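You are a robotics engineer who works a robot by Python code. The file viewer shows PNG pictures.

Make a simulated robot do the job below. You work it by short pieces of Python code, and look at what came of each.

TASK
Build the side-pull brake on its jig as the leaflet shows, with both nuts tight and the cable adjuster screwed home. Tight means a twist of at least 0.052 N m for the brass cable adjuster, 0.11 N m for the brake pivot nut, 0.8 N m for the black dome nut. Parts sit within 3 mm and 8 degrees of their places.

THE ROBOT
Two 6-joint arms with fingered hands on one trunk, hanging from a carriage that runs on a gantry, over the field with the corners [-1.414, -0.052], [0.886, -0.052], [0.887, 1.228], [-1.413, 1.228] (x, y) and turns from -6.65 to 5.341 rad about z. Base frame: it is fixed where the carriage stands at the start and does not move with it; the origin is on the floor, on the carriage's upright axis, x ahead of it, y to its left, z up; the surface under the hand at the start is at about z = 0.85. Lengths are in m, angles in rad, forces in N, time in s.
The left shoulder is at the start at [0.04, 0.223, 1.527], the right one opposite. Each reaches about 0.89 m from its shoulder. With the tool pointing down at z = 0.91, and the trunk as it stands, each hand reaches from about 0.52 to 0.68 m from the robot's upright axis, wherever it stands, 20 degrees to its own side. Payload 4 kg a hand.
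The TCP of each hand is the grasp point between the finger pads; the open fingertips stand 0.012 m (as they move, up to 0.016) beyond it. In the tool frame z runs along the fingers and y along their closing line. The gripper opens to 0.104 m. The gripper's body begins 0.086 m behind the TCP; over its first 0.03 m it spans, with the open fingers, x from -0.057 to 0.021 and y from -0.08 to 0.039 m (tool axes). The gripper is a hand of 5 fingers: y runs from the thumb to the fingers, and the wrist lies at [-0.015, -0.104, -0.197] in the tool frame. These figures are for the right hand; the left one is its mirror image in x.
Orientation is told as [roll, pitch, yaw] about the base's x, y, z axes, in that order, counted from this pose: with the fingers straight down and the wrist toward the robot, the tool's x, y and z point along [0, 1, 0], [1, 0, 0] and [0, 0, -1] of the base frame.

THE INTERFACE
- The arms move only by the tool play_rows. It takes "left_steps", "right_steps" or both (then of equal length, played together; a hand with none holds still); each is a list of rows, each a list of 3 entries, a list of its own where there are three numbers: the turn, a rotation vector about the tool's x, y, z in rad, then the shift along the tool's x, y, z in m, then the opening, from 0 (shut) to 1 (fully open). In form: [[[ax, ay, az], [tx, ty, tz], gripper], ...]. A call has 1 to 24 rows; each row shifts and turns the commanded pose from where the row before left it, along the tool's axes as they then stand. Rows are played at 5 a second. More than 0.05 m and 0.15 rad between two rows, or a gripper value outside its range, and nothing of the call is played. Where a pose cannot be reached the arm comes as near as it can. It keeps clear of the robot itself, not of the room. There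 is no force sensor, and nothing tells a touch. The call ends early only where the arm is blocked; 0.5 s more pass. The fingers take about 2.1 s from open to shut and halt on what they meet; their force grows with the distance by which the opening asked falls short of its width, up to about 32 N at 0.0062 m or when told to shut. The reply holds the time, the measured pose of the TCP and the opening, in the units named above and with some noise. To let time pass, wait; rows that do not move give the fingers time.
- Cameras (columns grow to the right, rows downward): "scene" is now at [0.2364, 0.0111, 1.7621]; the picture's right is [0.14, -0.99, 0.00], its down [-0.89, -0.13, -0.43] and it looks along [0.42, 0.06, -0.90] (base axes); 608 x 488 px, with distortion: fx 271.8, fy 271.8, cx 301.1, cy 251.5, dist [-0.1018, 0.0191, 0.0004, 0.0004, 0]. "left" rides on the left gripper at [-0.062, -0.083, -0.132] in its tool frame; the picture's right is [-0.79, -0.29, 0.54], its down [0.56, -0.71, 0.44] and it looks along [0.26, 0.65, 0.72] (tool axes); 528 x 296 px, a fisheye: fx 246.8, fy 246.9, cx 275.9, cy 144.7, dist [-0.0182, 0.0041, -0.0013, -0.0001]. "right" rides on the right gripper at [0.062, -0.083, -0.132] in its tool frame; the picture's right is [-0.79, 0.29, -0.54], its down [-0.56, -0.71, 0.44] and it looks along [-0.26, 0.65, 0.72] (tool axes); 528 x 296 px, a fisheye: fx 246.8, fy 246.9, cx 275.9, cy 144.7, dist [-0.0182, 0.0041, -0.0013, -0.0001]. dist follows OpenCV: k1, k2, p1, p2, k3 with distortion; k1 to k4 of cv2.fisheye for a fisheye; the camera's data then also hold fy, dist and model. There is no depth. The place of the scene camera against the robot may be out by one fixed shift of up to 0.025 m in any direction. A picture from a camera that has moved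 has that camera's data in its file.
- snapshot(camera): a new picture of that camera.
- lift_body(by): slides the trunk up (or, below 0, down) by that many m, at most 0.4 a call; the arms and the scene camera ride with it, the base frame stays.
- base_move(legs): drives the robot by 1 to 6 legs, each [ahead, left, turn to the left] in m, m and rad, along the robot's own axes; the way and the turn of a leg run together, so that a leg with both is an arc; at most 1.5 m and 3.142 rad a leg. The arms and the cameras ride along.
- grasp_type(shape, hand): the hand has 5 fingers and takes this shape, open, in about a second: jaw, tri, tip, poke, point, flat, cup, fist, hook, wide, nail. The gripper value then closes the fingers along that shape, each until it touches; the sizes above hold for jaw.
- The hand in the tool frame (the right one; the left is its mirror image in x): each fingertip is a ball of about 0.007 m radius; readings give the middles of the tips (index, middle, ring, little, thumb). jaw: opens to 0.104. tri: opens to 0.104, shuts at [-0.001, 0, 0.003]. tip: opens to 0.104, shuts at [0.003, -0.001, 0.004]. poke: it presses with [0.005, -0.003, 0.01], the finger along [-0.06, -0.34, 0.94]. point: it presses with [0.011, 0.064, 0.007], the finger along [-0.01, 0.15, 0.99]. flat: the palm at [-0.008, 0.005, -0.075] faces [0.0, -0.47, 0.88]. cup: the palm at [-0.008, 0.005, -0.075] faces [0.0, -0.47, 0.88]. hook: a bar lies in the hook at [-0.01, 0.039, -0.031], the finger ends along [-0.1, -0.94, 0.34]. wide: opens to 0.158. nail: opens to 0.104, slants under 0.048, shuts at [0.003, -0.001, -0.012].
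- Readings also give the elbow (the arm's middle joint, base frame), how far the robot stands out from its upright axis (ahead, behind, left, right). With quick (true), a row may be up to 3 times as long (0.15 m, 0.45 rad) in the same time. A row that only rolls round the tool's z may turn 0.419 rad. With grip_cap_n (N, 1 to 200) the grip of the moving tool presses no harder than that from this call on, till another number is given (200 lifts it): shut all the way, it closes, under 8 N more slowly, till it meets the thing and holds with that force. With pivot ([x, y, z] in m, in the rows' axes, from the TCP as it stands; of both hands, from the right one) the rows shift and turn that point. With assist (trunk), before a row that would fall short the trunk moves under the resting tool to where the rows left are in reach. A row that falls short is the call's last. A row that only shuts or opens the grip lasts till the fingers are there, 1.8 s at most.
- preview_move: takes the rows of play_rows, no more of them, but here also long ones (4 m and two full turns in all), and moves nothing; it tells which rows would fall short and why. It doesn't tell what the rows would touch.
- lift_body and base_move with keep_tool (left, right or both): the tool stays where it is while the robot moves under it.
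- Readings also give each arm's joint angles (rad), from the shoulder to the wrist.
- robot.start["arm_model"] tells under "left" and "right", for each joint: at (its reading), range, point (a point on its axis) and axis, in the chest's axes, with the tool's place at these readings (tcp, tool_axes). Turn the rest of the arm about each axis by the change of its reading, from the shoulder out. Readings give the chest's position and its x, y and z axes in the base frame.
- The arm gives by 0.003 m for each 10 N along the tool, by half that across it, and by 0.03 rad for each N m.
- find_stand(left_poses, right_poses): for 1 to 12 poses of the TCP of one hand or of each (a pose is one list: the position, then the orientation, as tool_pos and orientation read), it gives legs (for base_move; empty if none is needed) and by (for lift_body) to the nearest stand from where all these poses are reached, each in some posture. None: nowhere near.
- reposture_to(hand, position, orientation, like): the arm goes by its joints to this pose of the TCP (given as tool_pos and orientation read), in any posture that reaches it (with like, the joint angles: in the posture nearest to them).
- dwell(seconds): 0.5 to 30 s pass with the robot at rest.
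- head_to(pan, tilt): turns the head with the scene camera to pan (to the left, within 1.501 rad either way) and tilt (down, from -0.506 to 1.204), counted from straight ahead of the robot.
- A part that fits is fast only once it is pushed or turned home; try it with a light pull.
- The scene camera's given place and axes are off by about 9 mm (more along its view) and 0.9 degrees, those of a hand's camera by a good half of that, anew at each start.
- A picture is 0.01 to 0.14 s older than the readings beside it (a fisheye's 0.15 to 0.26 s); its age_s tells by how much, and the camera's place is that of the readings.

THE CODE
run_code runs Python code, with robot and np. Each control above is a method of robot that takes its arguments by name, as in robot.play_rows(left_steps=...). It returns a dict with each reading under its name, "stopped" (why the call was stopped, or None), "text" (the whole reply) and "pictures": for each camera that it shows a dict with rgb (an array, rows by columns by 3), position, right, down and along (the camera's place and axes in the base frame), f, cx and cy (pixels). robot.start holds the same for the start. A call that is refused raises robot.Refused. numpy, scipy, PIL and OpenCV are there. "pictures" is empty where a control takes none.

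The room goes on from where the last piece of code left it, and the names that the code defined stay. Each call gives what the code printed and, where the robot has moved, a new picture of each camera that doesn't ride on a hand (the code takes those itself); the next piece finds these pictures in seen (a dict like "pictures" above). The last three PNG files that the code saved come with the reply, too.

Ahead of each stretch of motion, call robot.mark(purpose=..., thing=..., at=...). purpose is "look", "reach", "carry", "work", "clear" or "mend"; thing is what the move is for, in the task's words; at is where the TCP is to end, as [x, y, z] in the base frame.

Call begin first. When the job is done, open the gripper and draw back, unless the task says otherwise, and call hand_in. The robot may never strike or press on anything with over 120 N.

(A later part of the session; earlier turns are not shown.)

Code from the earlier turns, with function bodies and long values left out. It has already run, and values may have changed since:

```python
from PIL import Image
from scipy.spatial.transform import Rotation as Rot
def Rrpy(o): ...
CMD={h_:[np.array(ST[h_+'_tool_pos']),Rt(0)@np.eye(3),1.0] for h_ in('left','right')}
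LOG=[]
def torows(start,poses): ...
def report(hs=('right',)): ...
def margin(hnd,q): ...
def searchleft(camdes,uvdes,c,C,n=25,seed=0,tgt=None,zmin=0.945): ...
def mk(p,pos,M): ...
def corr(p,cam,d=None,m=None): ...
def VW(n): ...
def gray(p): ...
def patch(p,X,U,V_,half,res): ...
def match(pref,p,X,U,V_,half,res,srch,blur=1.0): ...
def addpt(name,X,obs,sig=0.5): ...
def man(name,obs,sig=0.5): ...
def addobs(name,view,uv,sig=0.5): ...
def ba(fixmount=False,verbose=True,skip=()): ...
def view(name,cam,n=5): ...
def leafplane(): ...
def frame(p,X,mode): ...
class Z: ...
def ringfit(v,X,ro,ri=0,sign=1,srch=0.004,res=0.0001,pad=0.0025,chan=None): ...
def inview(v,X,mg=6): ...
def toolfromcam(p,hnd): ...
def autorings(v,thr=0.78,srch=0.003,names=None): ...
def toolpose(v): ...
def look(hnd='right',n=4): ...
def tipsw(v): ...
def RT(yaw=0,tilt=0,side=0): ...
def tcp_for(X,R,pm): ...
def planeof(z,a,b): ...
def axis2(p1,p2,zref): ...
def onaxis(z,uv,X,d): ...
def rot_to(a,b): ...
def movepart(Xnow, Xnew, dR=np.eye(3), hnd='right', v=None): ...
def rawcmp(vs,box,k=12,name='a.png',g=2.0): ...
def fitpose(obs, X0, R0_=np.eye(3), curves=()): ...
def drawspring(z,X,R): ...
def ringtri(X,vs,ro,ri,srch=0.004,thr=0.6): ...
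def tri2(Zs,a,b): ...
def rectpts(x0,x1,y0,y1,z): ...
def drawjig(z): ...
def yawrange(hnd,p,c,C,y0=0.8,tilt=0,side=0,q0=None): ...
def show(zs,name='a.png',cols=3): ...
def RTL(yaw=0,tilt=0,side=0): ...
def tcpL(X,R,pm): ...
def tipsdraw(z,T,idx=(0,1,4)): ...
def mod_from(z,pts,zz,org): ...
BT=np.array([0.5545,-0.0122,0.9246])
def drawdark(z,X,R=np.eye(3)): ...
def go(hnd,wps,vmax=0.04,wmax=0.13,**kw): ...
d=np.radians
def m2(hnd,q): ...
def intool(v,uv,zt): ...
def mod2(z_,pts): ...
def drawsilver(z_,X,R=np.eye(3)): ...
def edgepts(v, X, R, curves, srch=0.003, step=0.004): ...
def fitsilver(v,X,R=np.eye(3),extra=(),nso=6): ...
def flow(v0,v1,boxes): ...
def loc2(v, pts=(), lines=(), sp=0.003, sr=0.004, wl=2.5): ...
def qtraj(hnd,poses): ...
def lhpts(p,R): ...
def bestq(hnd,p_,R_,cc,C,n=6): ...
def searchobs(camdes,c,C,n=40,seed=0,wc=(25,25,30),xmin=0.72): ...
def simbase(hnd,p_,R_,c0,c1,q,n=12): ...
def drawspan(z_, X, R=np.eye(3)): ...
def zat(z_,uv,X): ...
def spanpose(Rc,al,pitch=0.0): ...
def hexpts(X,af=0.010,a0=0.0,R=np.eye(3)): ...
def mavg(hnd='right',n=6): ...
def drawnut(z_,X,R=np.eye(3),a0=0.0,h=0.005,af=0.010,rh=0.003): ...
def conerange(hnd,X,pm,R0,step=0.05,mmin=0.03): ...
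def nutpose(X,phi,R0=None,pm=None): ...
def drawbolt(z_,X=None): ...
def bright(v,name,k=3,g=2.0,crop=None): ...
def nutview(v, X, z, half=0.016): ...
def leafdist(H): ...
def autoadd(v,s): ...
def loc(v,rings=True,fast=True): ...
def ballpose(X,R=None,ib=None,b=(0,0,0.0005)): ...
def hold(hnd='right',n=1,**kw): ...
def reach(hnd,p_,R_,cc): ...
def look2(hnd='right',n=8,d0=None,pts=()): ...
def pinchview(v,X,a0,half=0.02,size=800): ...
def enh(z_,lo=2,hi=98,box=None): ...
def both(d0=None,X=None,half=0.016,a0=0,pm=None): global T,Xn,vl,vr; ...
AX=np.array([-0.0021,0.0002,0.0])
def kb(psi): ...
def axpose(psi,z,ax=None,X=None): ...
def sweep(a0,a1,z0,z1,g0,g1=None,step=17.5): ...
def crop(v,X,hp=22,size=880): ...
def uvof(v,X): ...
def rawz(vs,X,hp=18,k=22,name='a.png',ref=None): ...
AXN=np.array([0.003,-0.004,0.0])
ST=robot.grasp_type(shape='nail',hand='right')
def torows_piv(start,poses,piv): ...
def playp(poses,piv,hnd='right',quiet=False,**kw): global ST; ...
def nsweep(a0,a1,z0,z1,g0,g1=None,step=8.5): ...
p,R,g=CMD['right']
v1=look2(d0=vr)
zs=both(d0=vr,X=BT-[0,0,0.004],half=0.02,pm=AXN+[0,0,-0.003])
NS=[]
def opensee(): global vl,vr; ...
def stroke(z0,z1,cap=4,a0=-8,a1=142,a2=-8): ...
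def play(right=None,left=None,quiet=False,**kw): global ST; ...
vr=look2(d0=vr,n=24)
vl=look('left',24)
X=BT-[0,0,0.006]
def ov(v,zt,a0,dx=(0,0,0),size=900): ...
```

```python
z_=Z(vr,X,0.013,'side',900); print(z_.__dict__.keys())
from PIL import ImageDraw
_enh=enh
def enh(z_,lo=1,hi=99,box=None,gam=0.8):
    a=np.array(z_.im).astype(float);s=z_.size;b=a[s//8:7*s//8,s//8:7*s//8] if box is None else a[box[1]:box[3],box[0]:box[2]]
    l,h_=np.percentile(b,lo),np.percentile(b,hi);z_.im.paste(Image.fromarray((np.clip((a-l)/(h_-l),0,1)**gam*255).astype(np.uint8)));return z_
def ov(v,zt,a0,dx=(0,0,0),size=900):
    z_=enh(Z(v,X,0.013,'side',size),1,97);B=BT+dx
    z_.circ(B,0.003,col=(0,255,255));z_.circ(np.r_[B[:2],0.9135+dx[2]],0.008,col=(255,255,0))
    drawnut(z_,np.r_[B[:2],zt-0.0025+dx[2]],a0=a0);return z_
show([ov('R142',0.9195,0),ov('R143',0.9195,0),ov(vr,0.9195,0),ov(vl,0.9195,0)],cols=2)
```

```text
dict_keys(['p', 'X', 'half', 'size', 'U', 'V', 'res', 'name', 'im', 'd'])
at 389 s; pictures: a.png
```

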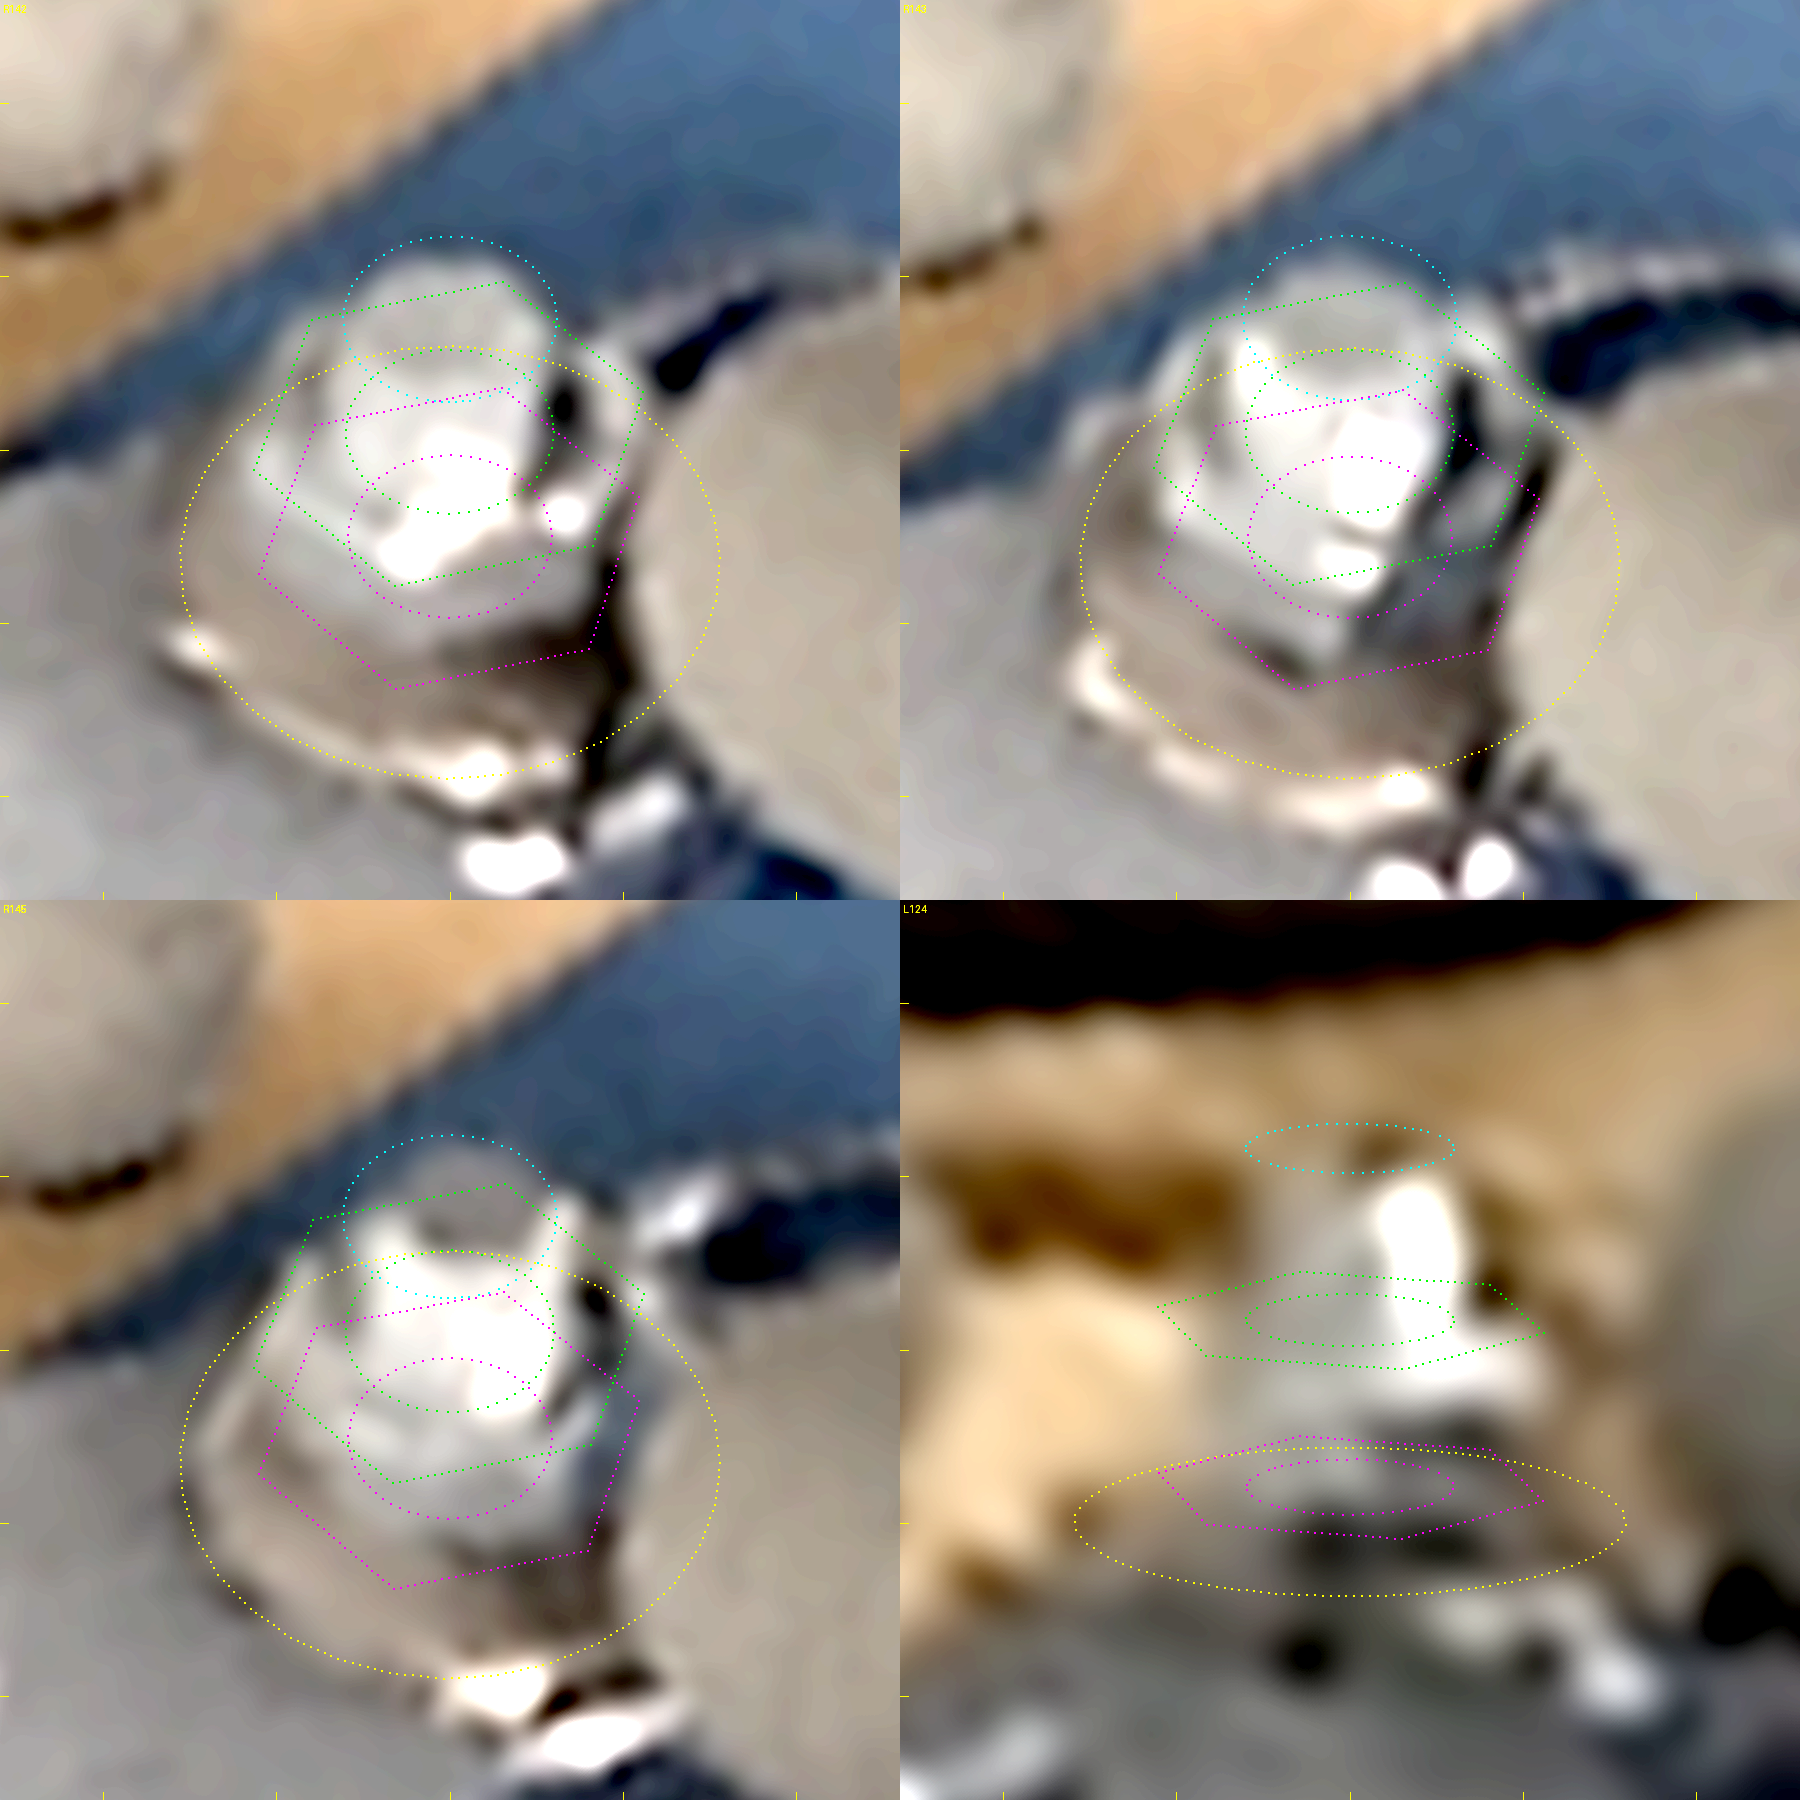

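```python
play(right=nsweep(-8,-2,0.9168,0.9192,0.19)+nsweep(-2,142,0.9192,0.9192,0.19))
print(mavg(n=4))
v1=look2(d0=vr);l1=look('left',8)
pp,RR=toolpose(v1);print('nail level',pp[2]+0.003,'axis',pp+RR@AXN)
show([enh(Z(v1,X,0.016,'side',800),1,97),ov(v1,0.9185,0,size=800)],cols=2)
```

```text
right t 393.0 cmd [ 0.5596 -0.0127  0.9165] meas-cmd mm [ 1.8 -0.4 -4.4] rot mrad [-2. -7.  1.] w 0.0187 chest z 1.5494 stopped None
(array([ 1.0556, -0.378 , -5.1318]), array([-3.001 , -6.575 ,  0.5574]))
R146 ['scr_br', 'scr_fr'] delta [ 1.5  0.3 -1.1 -0.3  1.6 -2. ] tool-cmd [ 0.8  1.3 -7.1] [-1.5 -6.3 -0.6]
nail level 0.9124025426377466 axis [ 0.5555 -0.0127  0.9094]
at 393 s; pictures: scene, a.png
```

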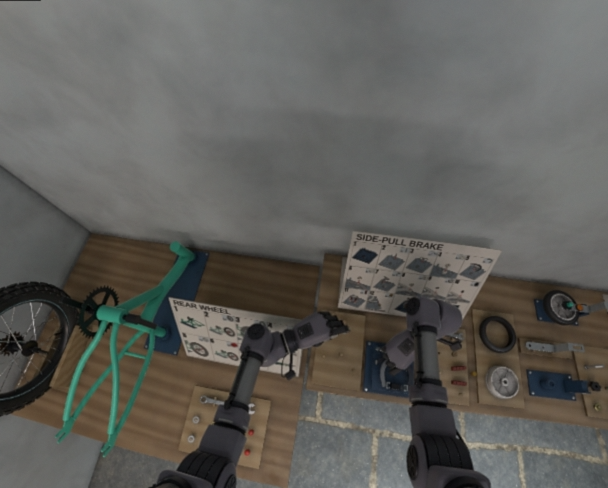

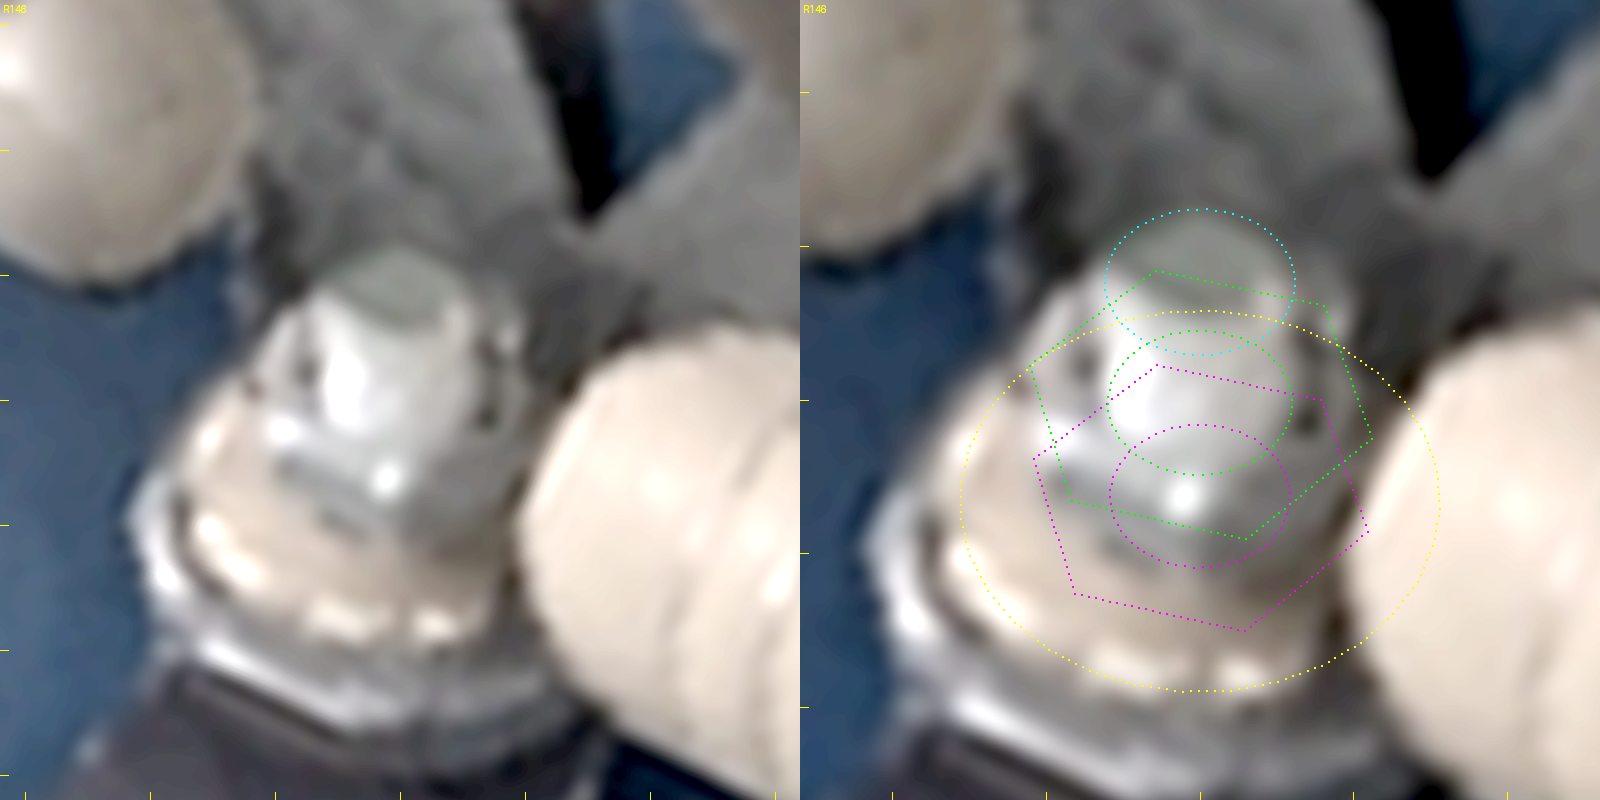

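```python
for k,p,R,s in LOG:
    if k=='right' and s['time_s']>340:
        Rm=Rrpy(s['right_orientation'])
        print(s['time_s'],np.round(p,4),((np.array(s['right_tool_pos'])-p)*1000).round(1),(Rot.from_matrix(Rm@R.T).as_rotvec()*1000).round(0),'w',s['right_width'],s['right_joint angles'],s['chest position'])
show([Z('L119',np.array([0.575,0.015,0.905]),0.06,'side',900),Z(l1,np.array([0.575,0.015,0.905]),0.06,'side',900)],cols=2)
```

```text
340.6 [ 0.5537 -0.01    0.9341] [ 3.8 -0.4 -0.3] [-5. -5.  1.] w 0.0073 [-0.447, -0.01, 0.0, 1.833, 0.202, -0.716, -0.326] [0.7989, 0.3119, 1.5494]
341.8 [ 0.5537 -0.01    0.9316] [ 1.8 -0.3  0.1] [-4. -7.  2.] w 0.0073 [-0.443, -0.01, 0.0, 1.822, 0.204, -0.709, -0.328] [0.7989, 0.312, 1.5494]
342.8 [ 0.5537 -0.01    0.9316] [ 1.7 -0.2  0.1] [-5. -5.  1.] w 0.0189 [-0.443, -0.01, 0.0, 1.822, 0.202, -0.709, -0.328] [0.7989, 0.312, 1.5494]
344.9 [ 0.5529 -0.0126  0.9269] [ 1.4 -0.4  0.5] [-3. -8. -5.] w 0.019 [0.108, 0.066, 0.0, 1.372, 0.531, -1.936, -2.32] [0.7987, 0.3121, 1.5494]
346.6 [ 0.5529 -0.0126  0.9269] [ 1.4 -1.3  3.2] [-4. -4. -7.] w 0.0041 [0.108, 0.065, 0.0, 1.377, 0.529, -1.941, -2.314] [0.7986, 0.3117, 1.5495]
349.7 [ 0.5533 -0.011   0.9278] [ 4.  -0.2  2.9] [-3. -4. -1.] w 0.0061 [-0.431, -0.133, 0.0, 1.754, -0.232, -0.675, 0.178] [0.7989, 0.312, 1.5494]
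351.9 [ 0.5537 -0.0107  0.9287] [ 2.7 -0.6  0.5] [-10.  -1.   0.] w 0.0155 [-0.426, -0.021, 0.0, 1.813, 0.169, -0.752, -0.312] [0.799, 0.312, 1.5494]
352.2 [ 0.5537 -0.0107  0.9287] [ 2.3 -0.7  0.7] [-6. -4. -2.] w 0.0155 [-0.426, -0.019, 0.0, 1.813, 0.171, -0.752, -0.311] [0.7989, 0.312, 1.5494]
352.9 [ 0.5498 -0.016   0.9442] [ 2.6  0.4 -0.1] [-6. -4. -3.] w 0.0279 [-0.419, 0.009, 0.0, 1.864, 0.208, -0.813, -0.333] [0.7991, 0.312, 1.5494]
356.2 [ 0.5498 -0.016   0.9442] [ 2.3  0.4 -0.2] [-6. -4. -3.] w 0.0203 [-0.419, 0.009, 0.0, 1.862, 0.208, -0.812, -0.333] [0.7989, 0.312, 1.5494]
357.4 [ 0.5498 -0.016   0.9167] [ 1.9 -0.1 -1. ] [-6. -4. -3.] w 0.0195 [-0.396, 0.009, 0.0, 1.758, 0.227, -0.733, -0.36] [0.7989, 0.312, 1.5494]
360.9 [ 0.5596 -0.0128  0.9158] [ 2.1 -0.9 -1.8] [-6. -8. -3.] w 0.0195 [0.133, 0.033, 0.0, 1.297, 0.459, -1.918, -2.409] [0.7988, 0.3121, 1.5494]
362.4 [ 0.5596 -0.0128  0.9158] [ 2.5 -0.7 -1.4] [-7. -6. -4.] w 0.0058 [0.131, 0.031, 0.0, 1.302, 0.459, -1.918, -2.405] [0.7989, 0.312, 1.5494]
366.4 [ 0.5477 -0.0144  0.9164] [ 3.7 -1.6 -0.9] [-9. -5. -4.] w 0.0057 [-0.412, -0.106, 0.0, 1.688, -0.227, -0.628, 0.208] [0.7989, 0.312, 1.5494]
367.7 [ 0.5477 -0.0144  0.9164] [ 3.7 -1.4 -2.5] [-6. -5. -3.] w 0.0193 [-0.41, -0.106, 0.0, 1.684, -0.229, -0.627, 0.206] [0.7989, 0.312, 1.5494]
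371.8 [ 0.5596 -0.0127  0.9148] [ 2.6  0.1 -0.6] [-6. -6.  1.] w 0.0202 [0.14, 0.021, 0.0, 1.279, 0.428, -1.922, -2.447] [0.7988, 0.3119, 1.5494]
373.1 [ 0.5596 -0.0127  0.9148] [ 2.7  0.1 -0.5] [-5. -4. -4.] w 0.0059 [0.14, 0.021, 0.0, 1.281, 0.426, -1.922, -2.443] [0.7989, 0.312, 1.5494]
377.4 [ 0.5477 -0.0144  0.9154] [ 3.1 -2.3 -2. ] [-8. -3.  4.] w 0.0029 [-0.407, -0.101, 0.0, 1.679, -0.22, -0.621, 0.199] [0.7987, 0.3119, 1.5494]
378.6 [ 0.5477 -0.0144  0.9154] [ 3.4 -1.3 -3.1] [-7. -4.  4.] w 0.0183 [-0.408, -0.105, 0.0, 1.677, -0.225, -0.621, 0.201] [0.7989, 0.312, 1.5494]
382.6 [ 0.5596 -0.0127  0.9143] [ 2.5  0.2 -3.6] [ 0. -2. -1.] w 0.0185 [0.143, 0.019, 0.0, 1.264, 0.422, -1.915, -2.449] [0.7989, 0.312, 1.5494]
383.7 [ 0.5596 -0.0127  0.9143] [ 1.1 -0.4 -3.8] [-1. -2. -4.] w 0.0063 [0.145, 0.019, 0.0, 1.265, 0.421, -1.916, -2.443] [0.7989, 0.312, 1.5495]
387.9 [ 0.5477 -0.0144  0.9152] [ 3.9 -2.  -1.3] [-9. -3.  5.] w 0.0026 [-0.408, -0.103, 0.0, 1.679, -0.222, -0.62, 0.199] [0.7989, 0.3118, 1.5495]
388.9 [ 0.5477 -0.0144  0.9152] [ 2.8 -0.2 -3.1] [-9. -5. -5.] w 0.0184 [-0.407, -0.105, 0.0, 1.669, -0.236, -0.613, 0.216] [0.7989, 0.312, 1.5494]
393.0 [ 0.5596 -0.0127  0.9165] [ 1.8 -0.4 -4.4] [-2. -7.  1.] w 0.0187 [0.145, 0.021, 0.0, 1.264, 0.426, -1.916, -2.45] [0.7988, 0.312, 1.5494]
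at 393 s; pictures: a.png
```

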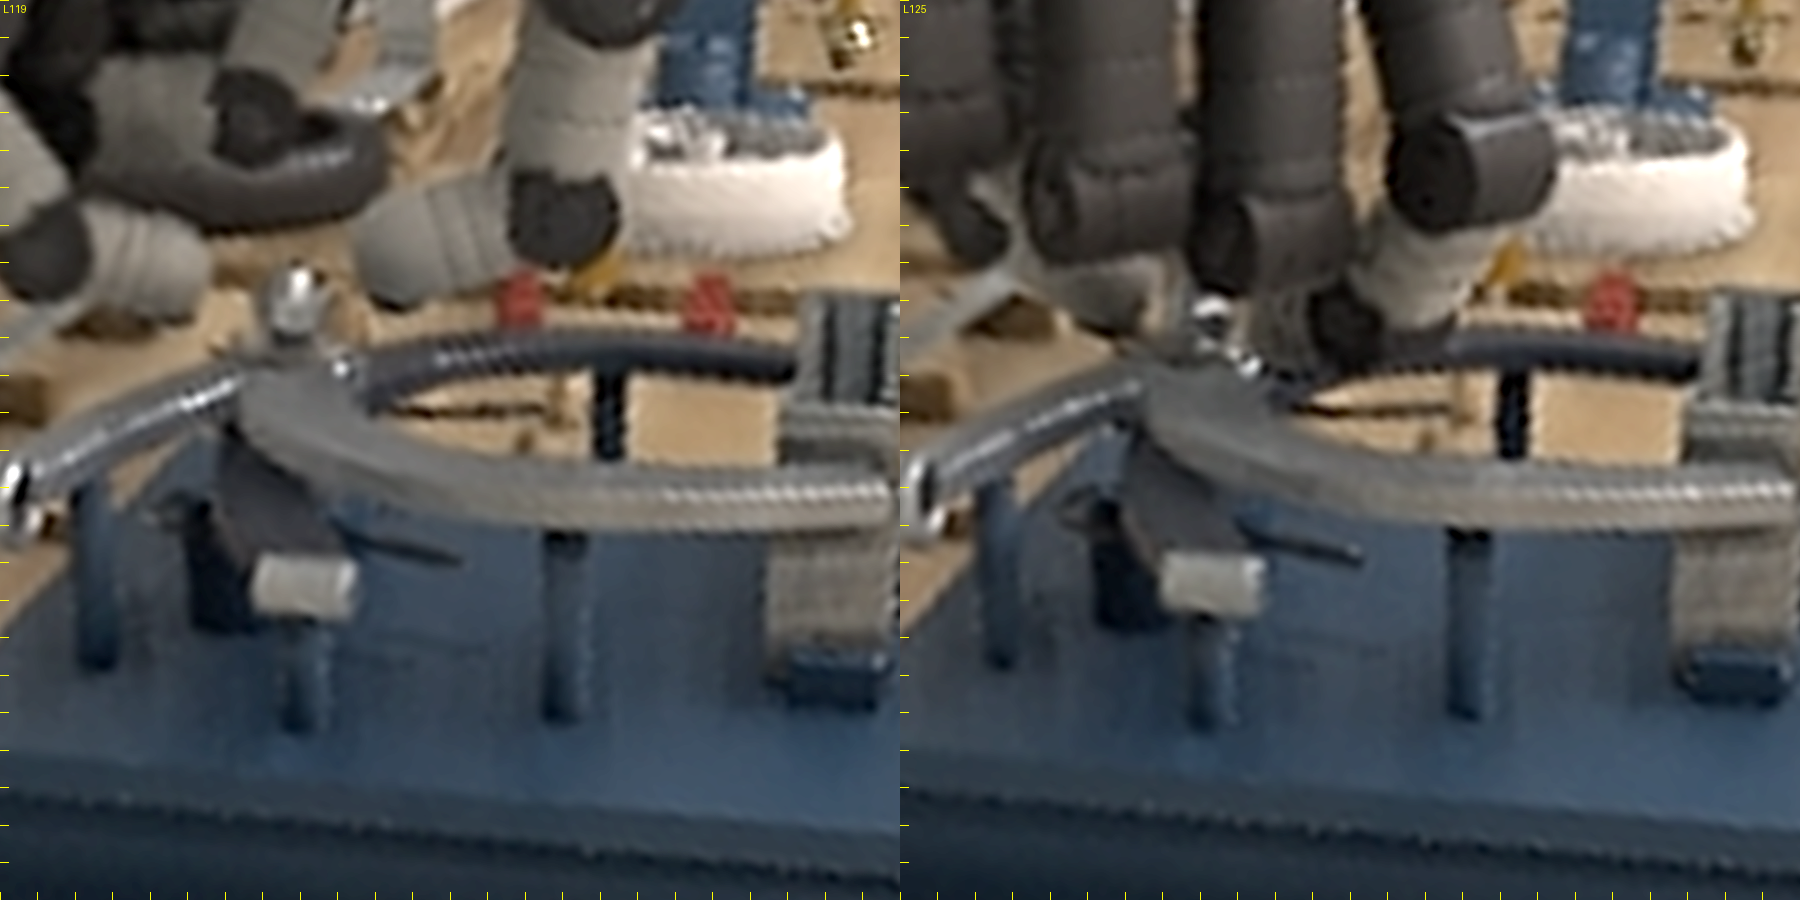

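```python
p,R,g=CMD['right']
play(right=[(p+[0,0,0.0035],R,g)]*2)
print(mavg(n=4))
v1=look2(d0=v1)
pp,RR=toolpose(v1);print('nail level',pp[2]+0.003,'axis',pp+RR@AXN,ST['right_joint angles'])
```

```text
right t 393.7 cmd [ 0.5596 -0.0127  0.92  ] meas-cmd mm [ 3.  -0.1 -4.7] rot mrad [-2. -4. -3.] w 0.0187 chest z 1.5494 stopped None
(array([ 1.6179, -0.0338, -5.9476]), array([-3.1509, -4.4259, -4.8676]))
R147 ['scr_br', 'scr_fr'] delta [ 1.7  0.7 -0.6 -1.4  2.  -1.4] tool-cmd [ 0.2  2.1 -7.4] [-1.4 -3.7 -5.4]
nail level 0.9156578956589801 axis [ 0.5549 -0.0119  0.9127] [0.14, 0.021, 0.0, 1.285, 0.428, -1.927, -2.442]
at 394 s; pictures: scene
```

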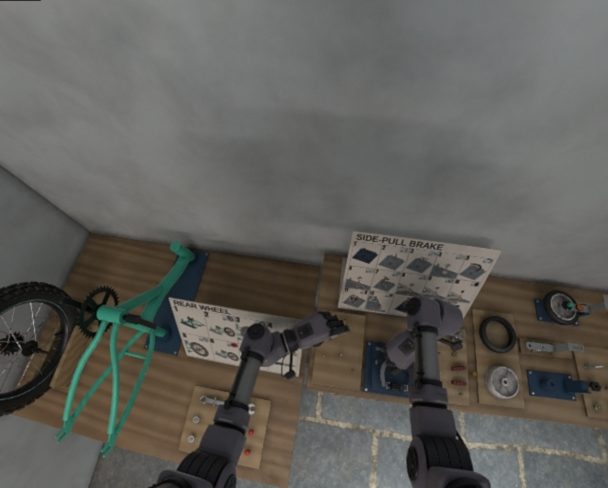

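```python
ZP=0.9227
p,R,g=CMD['right'];play(right=[(p,R,0.0)],grip_cap_n=7);print(np.array(ST['right_fingertips'])[[0,4]].tolist())
v2=look2(d0=v1)
play(right=nsweep(142,-8,ZP,ZP,0.0));print(np.array(ST['right_fingertips'])[[0,4]].tolist())
v3=look2(d0=vr);l3=look('left',12)
opensee();report()
pp,RR=toolpose(vr);print('nail level',pp[2]+0.003,'axis',pp+RR@AXN)
show([enh(Z(v,X,0.016,'side',640),1,97) for v in (v2,v3,vr,l3,vl)]+[ov(vr,0.9185,0,size=640)],cols=3)
```

```text
right t 395.2 cmd [ 0.5596 -0.0127  0.92  ] meas-cmd mm [ 2.9 -0.2 -4.3] rot mrad [-2. -4. -3.] w 0.0051 chest z 1.5495 stopped None
[[0.0061, 0.0062, -0.0119], [-0.0002, -0.0128, -0.0129]]
R148 ['scr_br', 'scr_fr'] delta [ 1.6  0.8 -0.2 -1.5  1.7 -1.2] tool-cmd [ 0.   1.7 -6.7] [-1.9 -3.3 -5.5]
right t 399.3 cmd [ 0.5477 -0.0144  0.9211] meas-cmd mm [ 2.3 -1.7 -3.4] rot mrad [-9. -7. -2.] w 0.0 chest z 1.5494 stopped None
[[0.0065, 0.0032, -0.0136], [-0.0019, -0.0088, -0.0132]]
R149 ['scr_bl'] delta [ 0.  -0.2  0.2  1.  -0.8 -1.5] tool-cmd [ 2.1 -1.7 -5.1] [-7.5 -6.  -3.3]
R150 ['scr_bl'] delta [-0.4 -0.   0.1  0.5 -1.6 -1.1] tool-cmd [ 2.5 -2.1 -5.7] [-7.1 -6.7 -1.7]
right t 400.4 cmd [ 0.5477 -0.0144  0.9211] meas-cmd mm [ 3.  -0.9 -3.2] rot mrad [-9. -7. -2.] w 0.0193 chest z 1.5494 stopped None
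nail level 0.9183706278731331 axis [ 0.5538 -0.013   0.9154]
at 400 s; pictures: scene, a.png
```

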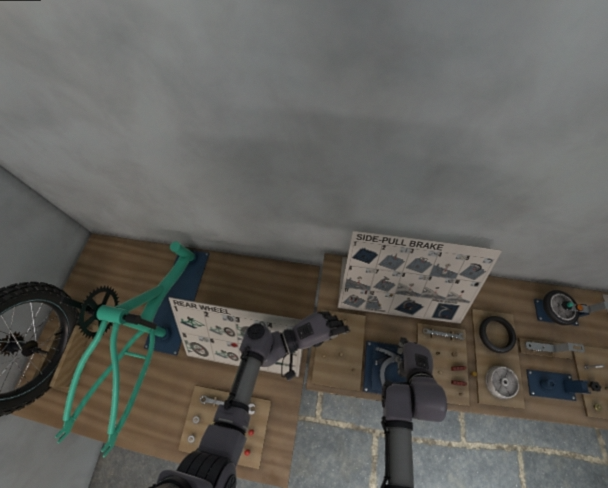

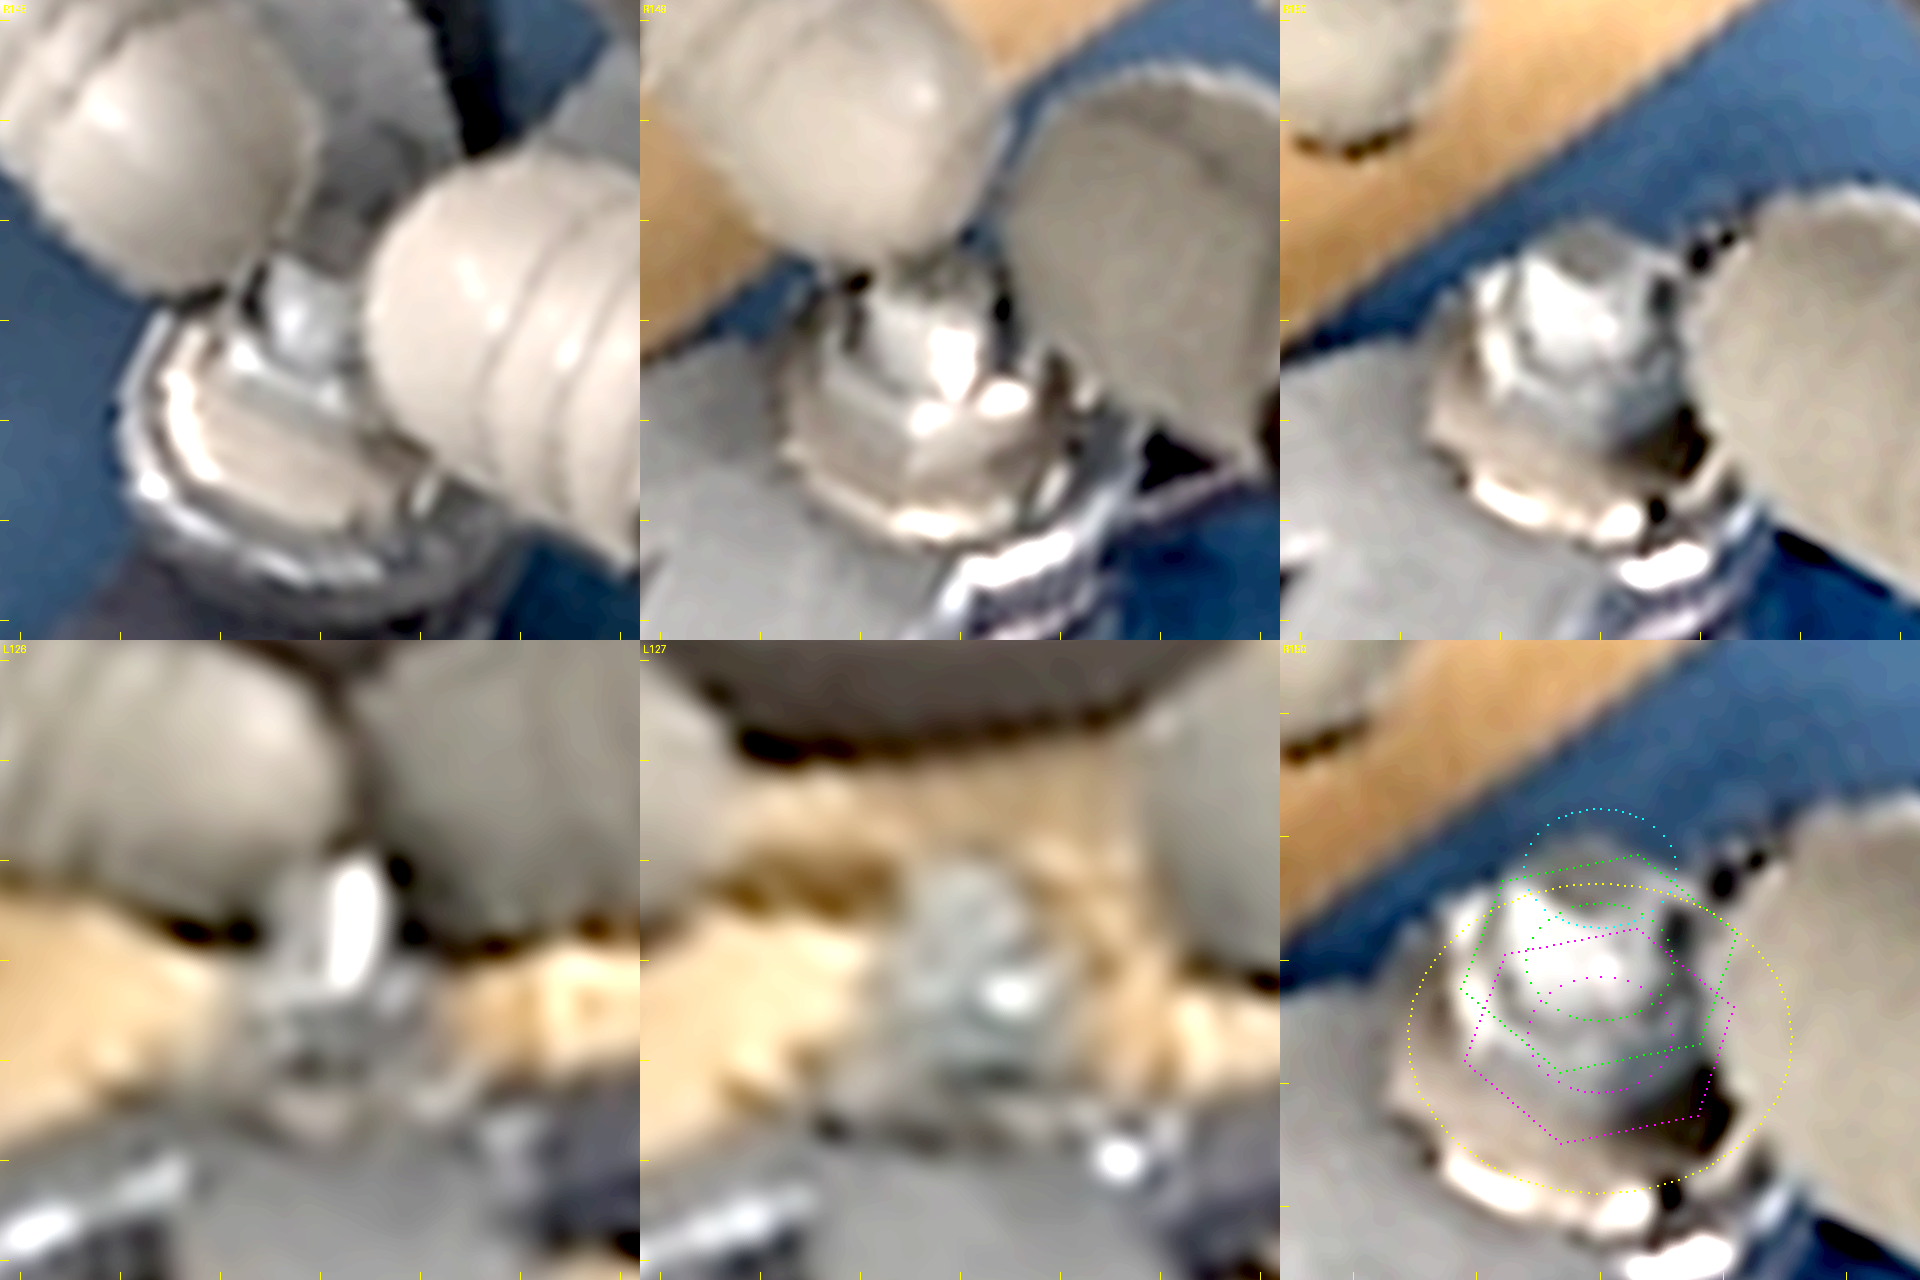

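```python
ZA,ZB=0.9222,0.9192   # height parameter at yaw 142 and at yaw -8
def windback(L=0.9151,a0=-8,a1=142):
    global ZA,vw
    zc=CMD['right'][0][2]+0.003+kb(d(a0))[2]
    play(right=nsweep(a0,a1,zc,ZA+0.001,0.19),quiet=True)
    vw=look2(d0=vw);pp,RR=toolpose(vw);print('nail level',round(pp[2]+0.003,4),'axis',(pp+RR@AXN).round(4))
    ZA=ZA+0.001+(L-(pp[2]+0.003));print('ZA',ZA)
def pinchturn(cap,a1=142,a2=-8,g=0.0):
    global vc,ve,le
    p,R=axpose(d(a1),ZA-0.003,AXN)
    play(right=[(p,R,0.17),(p,R,g)],grip_cap_n=cap);print(np.array(ST['right_fingertips'])[[0,4]].tolist())
    vc=look2(d0=vw);print('nail level',round(toolpose(vc)[0][2]+0.003,4))
    play(right=nsweep(a1,a2,ZA,ZA+(ZB-ZA)*(a1-a2)/150,g));print(np.array(ST['right_fingertips'])[[0,4]].tolist())
    ve=look2(d0=vr);le=look('left',12);print('nail level',round(toolpose(ve)[0][2]+0.003,4))
vw=v1;vprev=vr
windback();pinchturn(5);opensee();report();print('nail level',round(toolpose(vr)[0][2]+0.003,4))
show([enh(Z(v,X,0.016,'side',640),1,99) for v in (vw,vc,ve,le,vl,vr)],cols=3)
```

```text
R151 ['scr_br', 'scr_fr'] delta [ 2.3 -0.2 -1.7  0.7  2.9 -1.1] tool-cmd [ 1.4  1.6 -5. ] [-4.5 -6.4  0.1]
nail level 0.9185 axis [ 0.5561 -0.0124  0.9155]
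ZA 0.9198212115197241
right t 406.2 cmd [ 0.5596 -0.0127  0.9171] meas-cmd mm [ 1.8 -1.4 -3.3] rot mrad [-5. -3.  3.] w 0.0054 chest z 1.5494 stopped None
[[0.0076, 0.0079, -0.0115], [0.0003, -0.0128, -0.0131]]
R152 ['scr_br', 'scr_fr'] delta [ 1.5  0.4 -1.2 -0.5  1.1 -1.2] tool-cmd [ 0.3  1.6 -5.6] [-3.4 -3.3 -0.5]
nail level 0.9145
right t 410.3 cmd [ 0.5477 -0.0144  0.9176] meas-cmd mm [ 2.8 -0.5 -2. ] rot mrad [-9. -8. -2.] w 0.0048 chest z 1.5495 stopped None
[[0.0065, 0.0065, -0.0123], [0.0002, -0.0118, -0.0135]]
R153 ['scr_bl'] delta [-0.1  0.4 -0.2 -0.5 -1.1 -1.5] tool-cmd [ 3.3 -0.8 -2.6] [-8.9 -9.2 -3.8]
nail level 0.9179
R154 ['scr_bl'] delta [-0.2  0.2 -0.1  0.1 -1.2 -1.4] tool-cmd [ 3.2 -1.5 -5.3] [-6.5 -7.4 -0.2]
right t 411.1 cmd [ 0.5477 -0.0144  0.9176] meas-cmd mm [ 3.  -0.4 -3.9] rot mrad [-7. -7. -1.] w 0.0176 chest z 1.5494 stopped None
nail level 0.9152
at 411 s; pictures: scene, a.png
```

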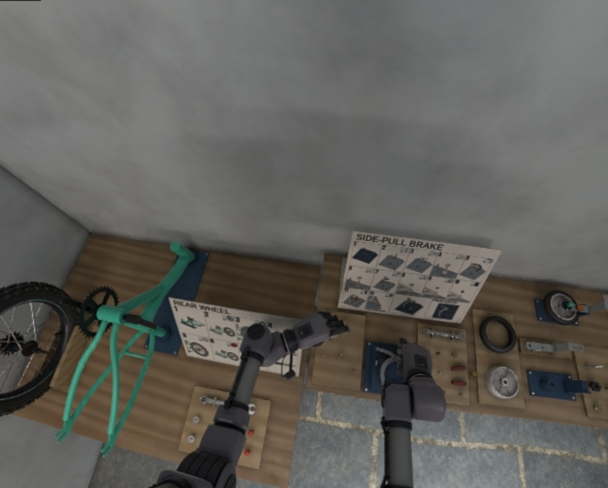

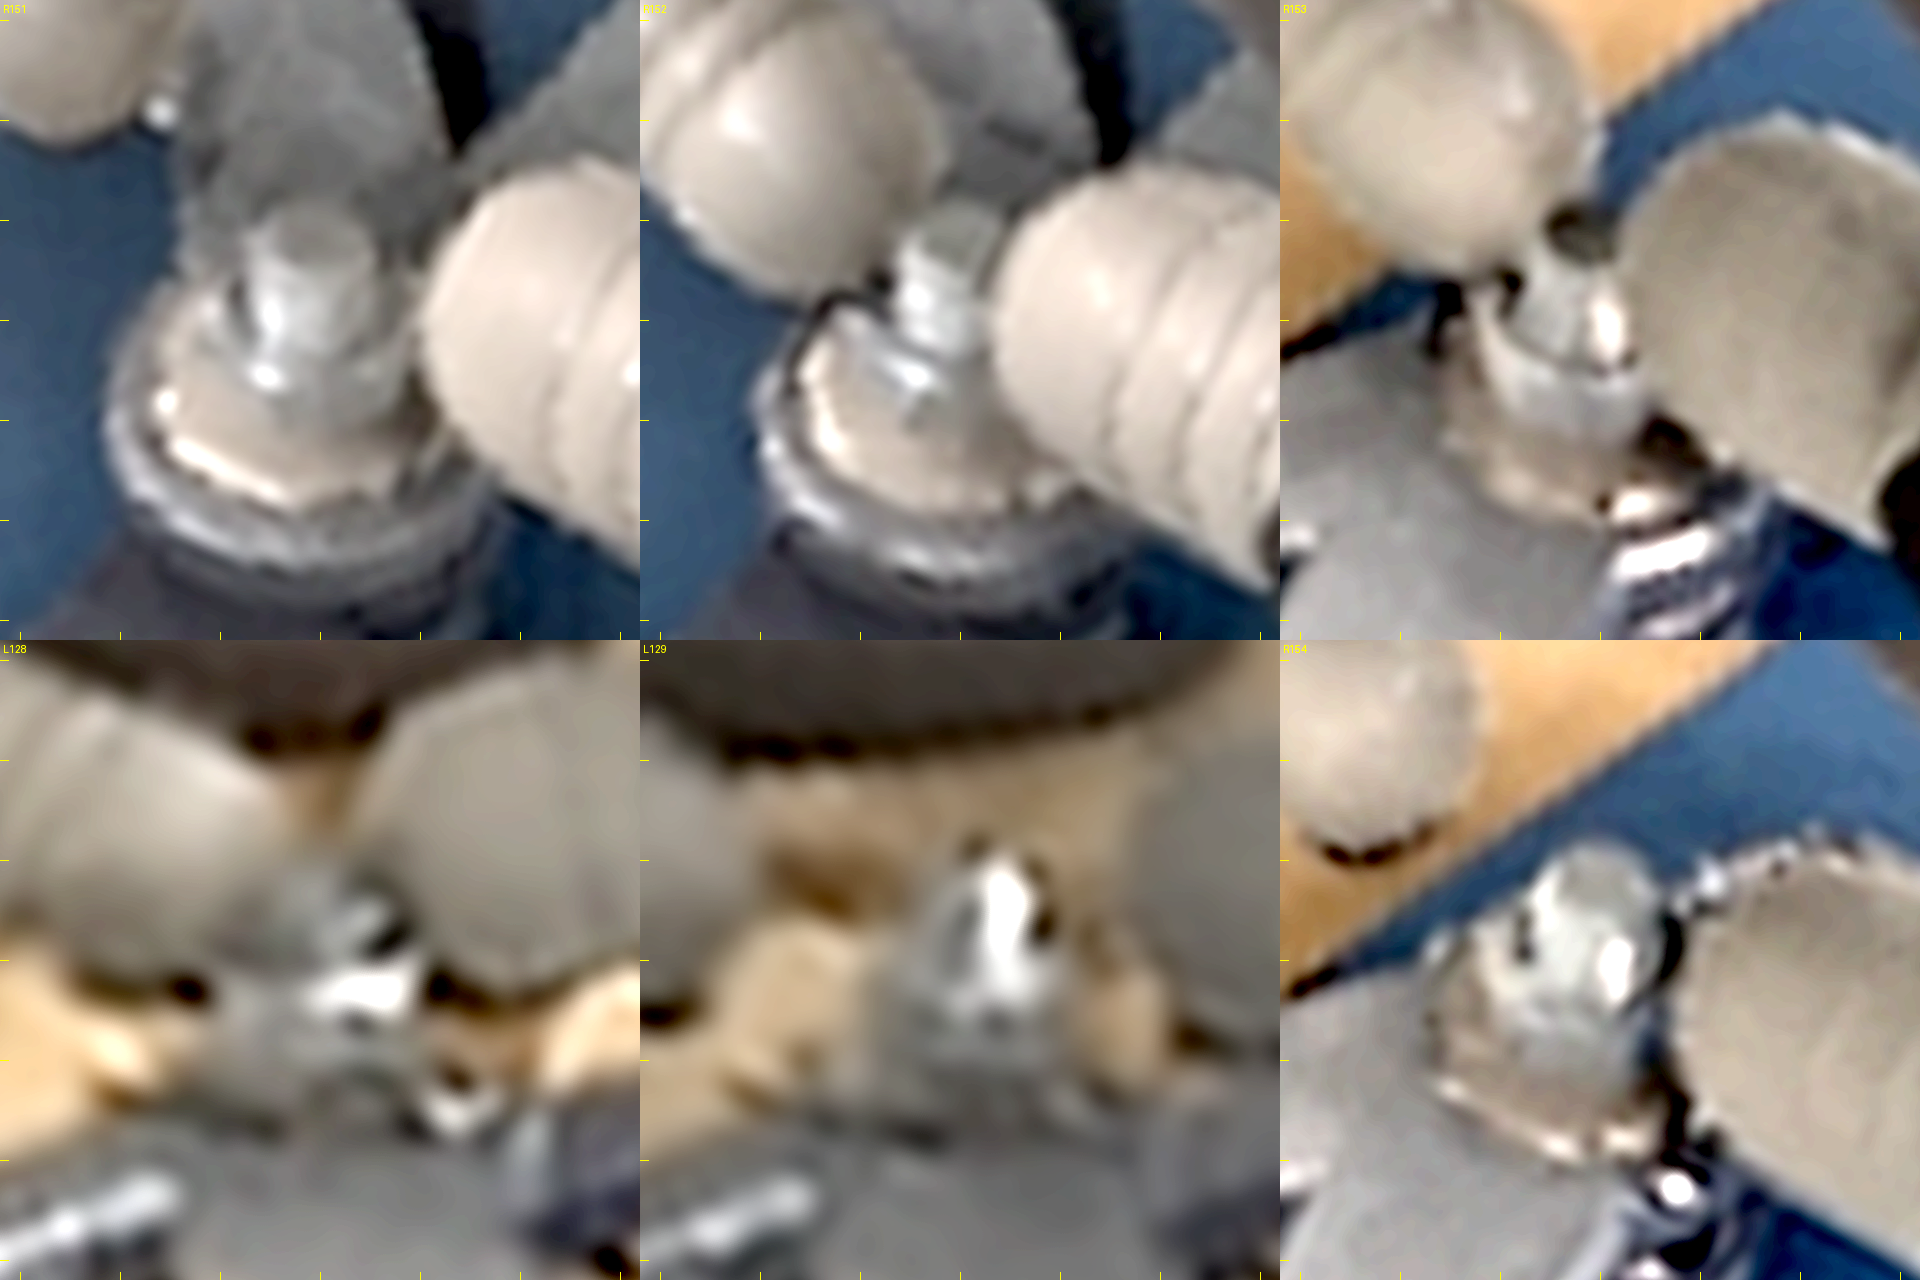

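```python
robot.mark(purpose='reach',thing='brake pivot nut',at=[0.5545,-0.0122,0.926])
p,R=axpose(d(10),0.9475)
go('right',[(p,R,0.3,0.012)])
ST=robot.grasp_type(shape='tri',hand='right');CMD['right'][2]=1.0
print(ST['right_tool_pos'],CMD['right'][0])
poses=[axpose(d(10+85*i/9),0.9475-(0.9475-0.9335)*max(0,i-4)/5)+(max(0.17,1-0.83*i/6),) for i in range(1,10)]
try: play(right=poses+[poses[-1]]*3)
except robot.Refused as e:
    print(e);poses=[axpose(d(10+85*i/11),0.9475-(0.9475-0.9335)*max(0,i-5)/6)+(max(0.17,1-0.83*i/7),) for i in range(1,12)];play(right=poses+[poses[-1]]*2)
vw=look2(d0=vw);pp,RR=toolpose(vw);print('tcp z',pp[2],'axis',pp+RR@AX,mavg(n=2))
show([enh(Z(vw,X,0.016,'side',800),1,99),ov(vw,0.9185,0,size=800)],cols=2)
```

```text
right t 412.2 cmd [ 0.5537 -0.0107  0.9487] meas-cmd mm [ 3.7 -0.1 -3.2] rot mrad [-12.   0.   0.] w 0.031 chest z 1.5494 stopped None
[0.5578, -0.0112, 0.9454] [ 0.5537 -0.0107  0.9487]
row 5 steps farther than a row can; nothing moved
right t 416.1 cmd [ 0.5532 -0.011   0.9341] meas-cmd mm [ 2.8 -0.4 -4. ] rot mrad [-3. -5.  4.] w 0.0172 chest z 1.5494 stopped None
R155 ['scr_fl', 'scr_fr'] delta [ 1.2 -0.5 -3.   0.3  0.2  0. ] tool-cmd [ 1.9  1.8 -3.5] [-1.5 -6.3 -2.2]
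tcp z 0.9306288655886364 axis [ 0.5556 -0.0112  0.9306] (array([ 1.7562,  1.7669, -3.4973]), array([-2.6261, -5.8955,  0.8241]))
at 416 s; pictures: scene, a.png
```

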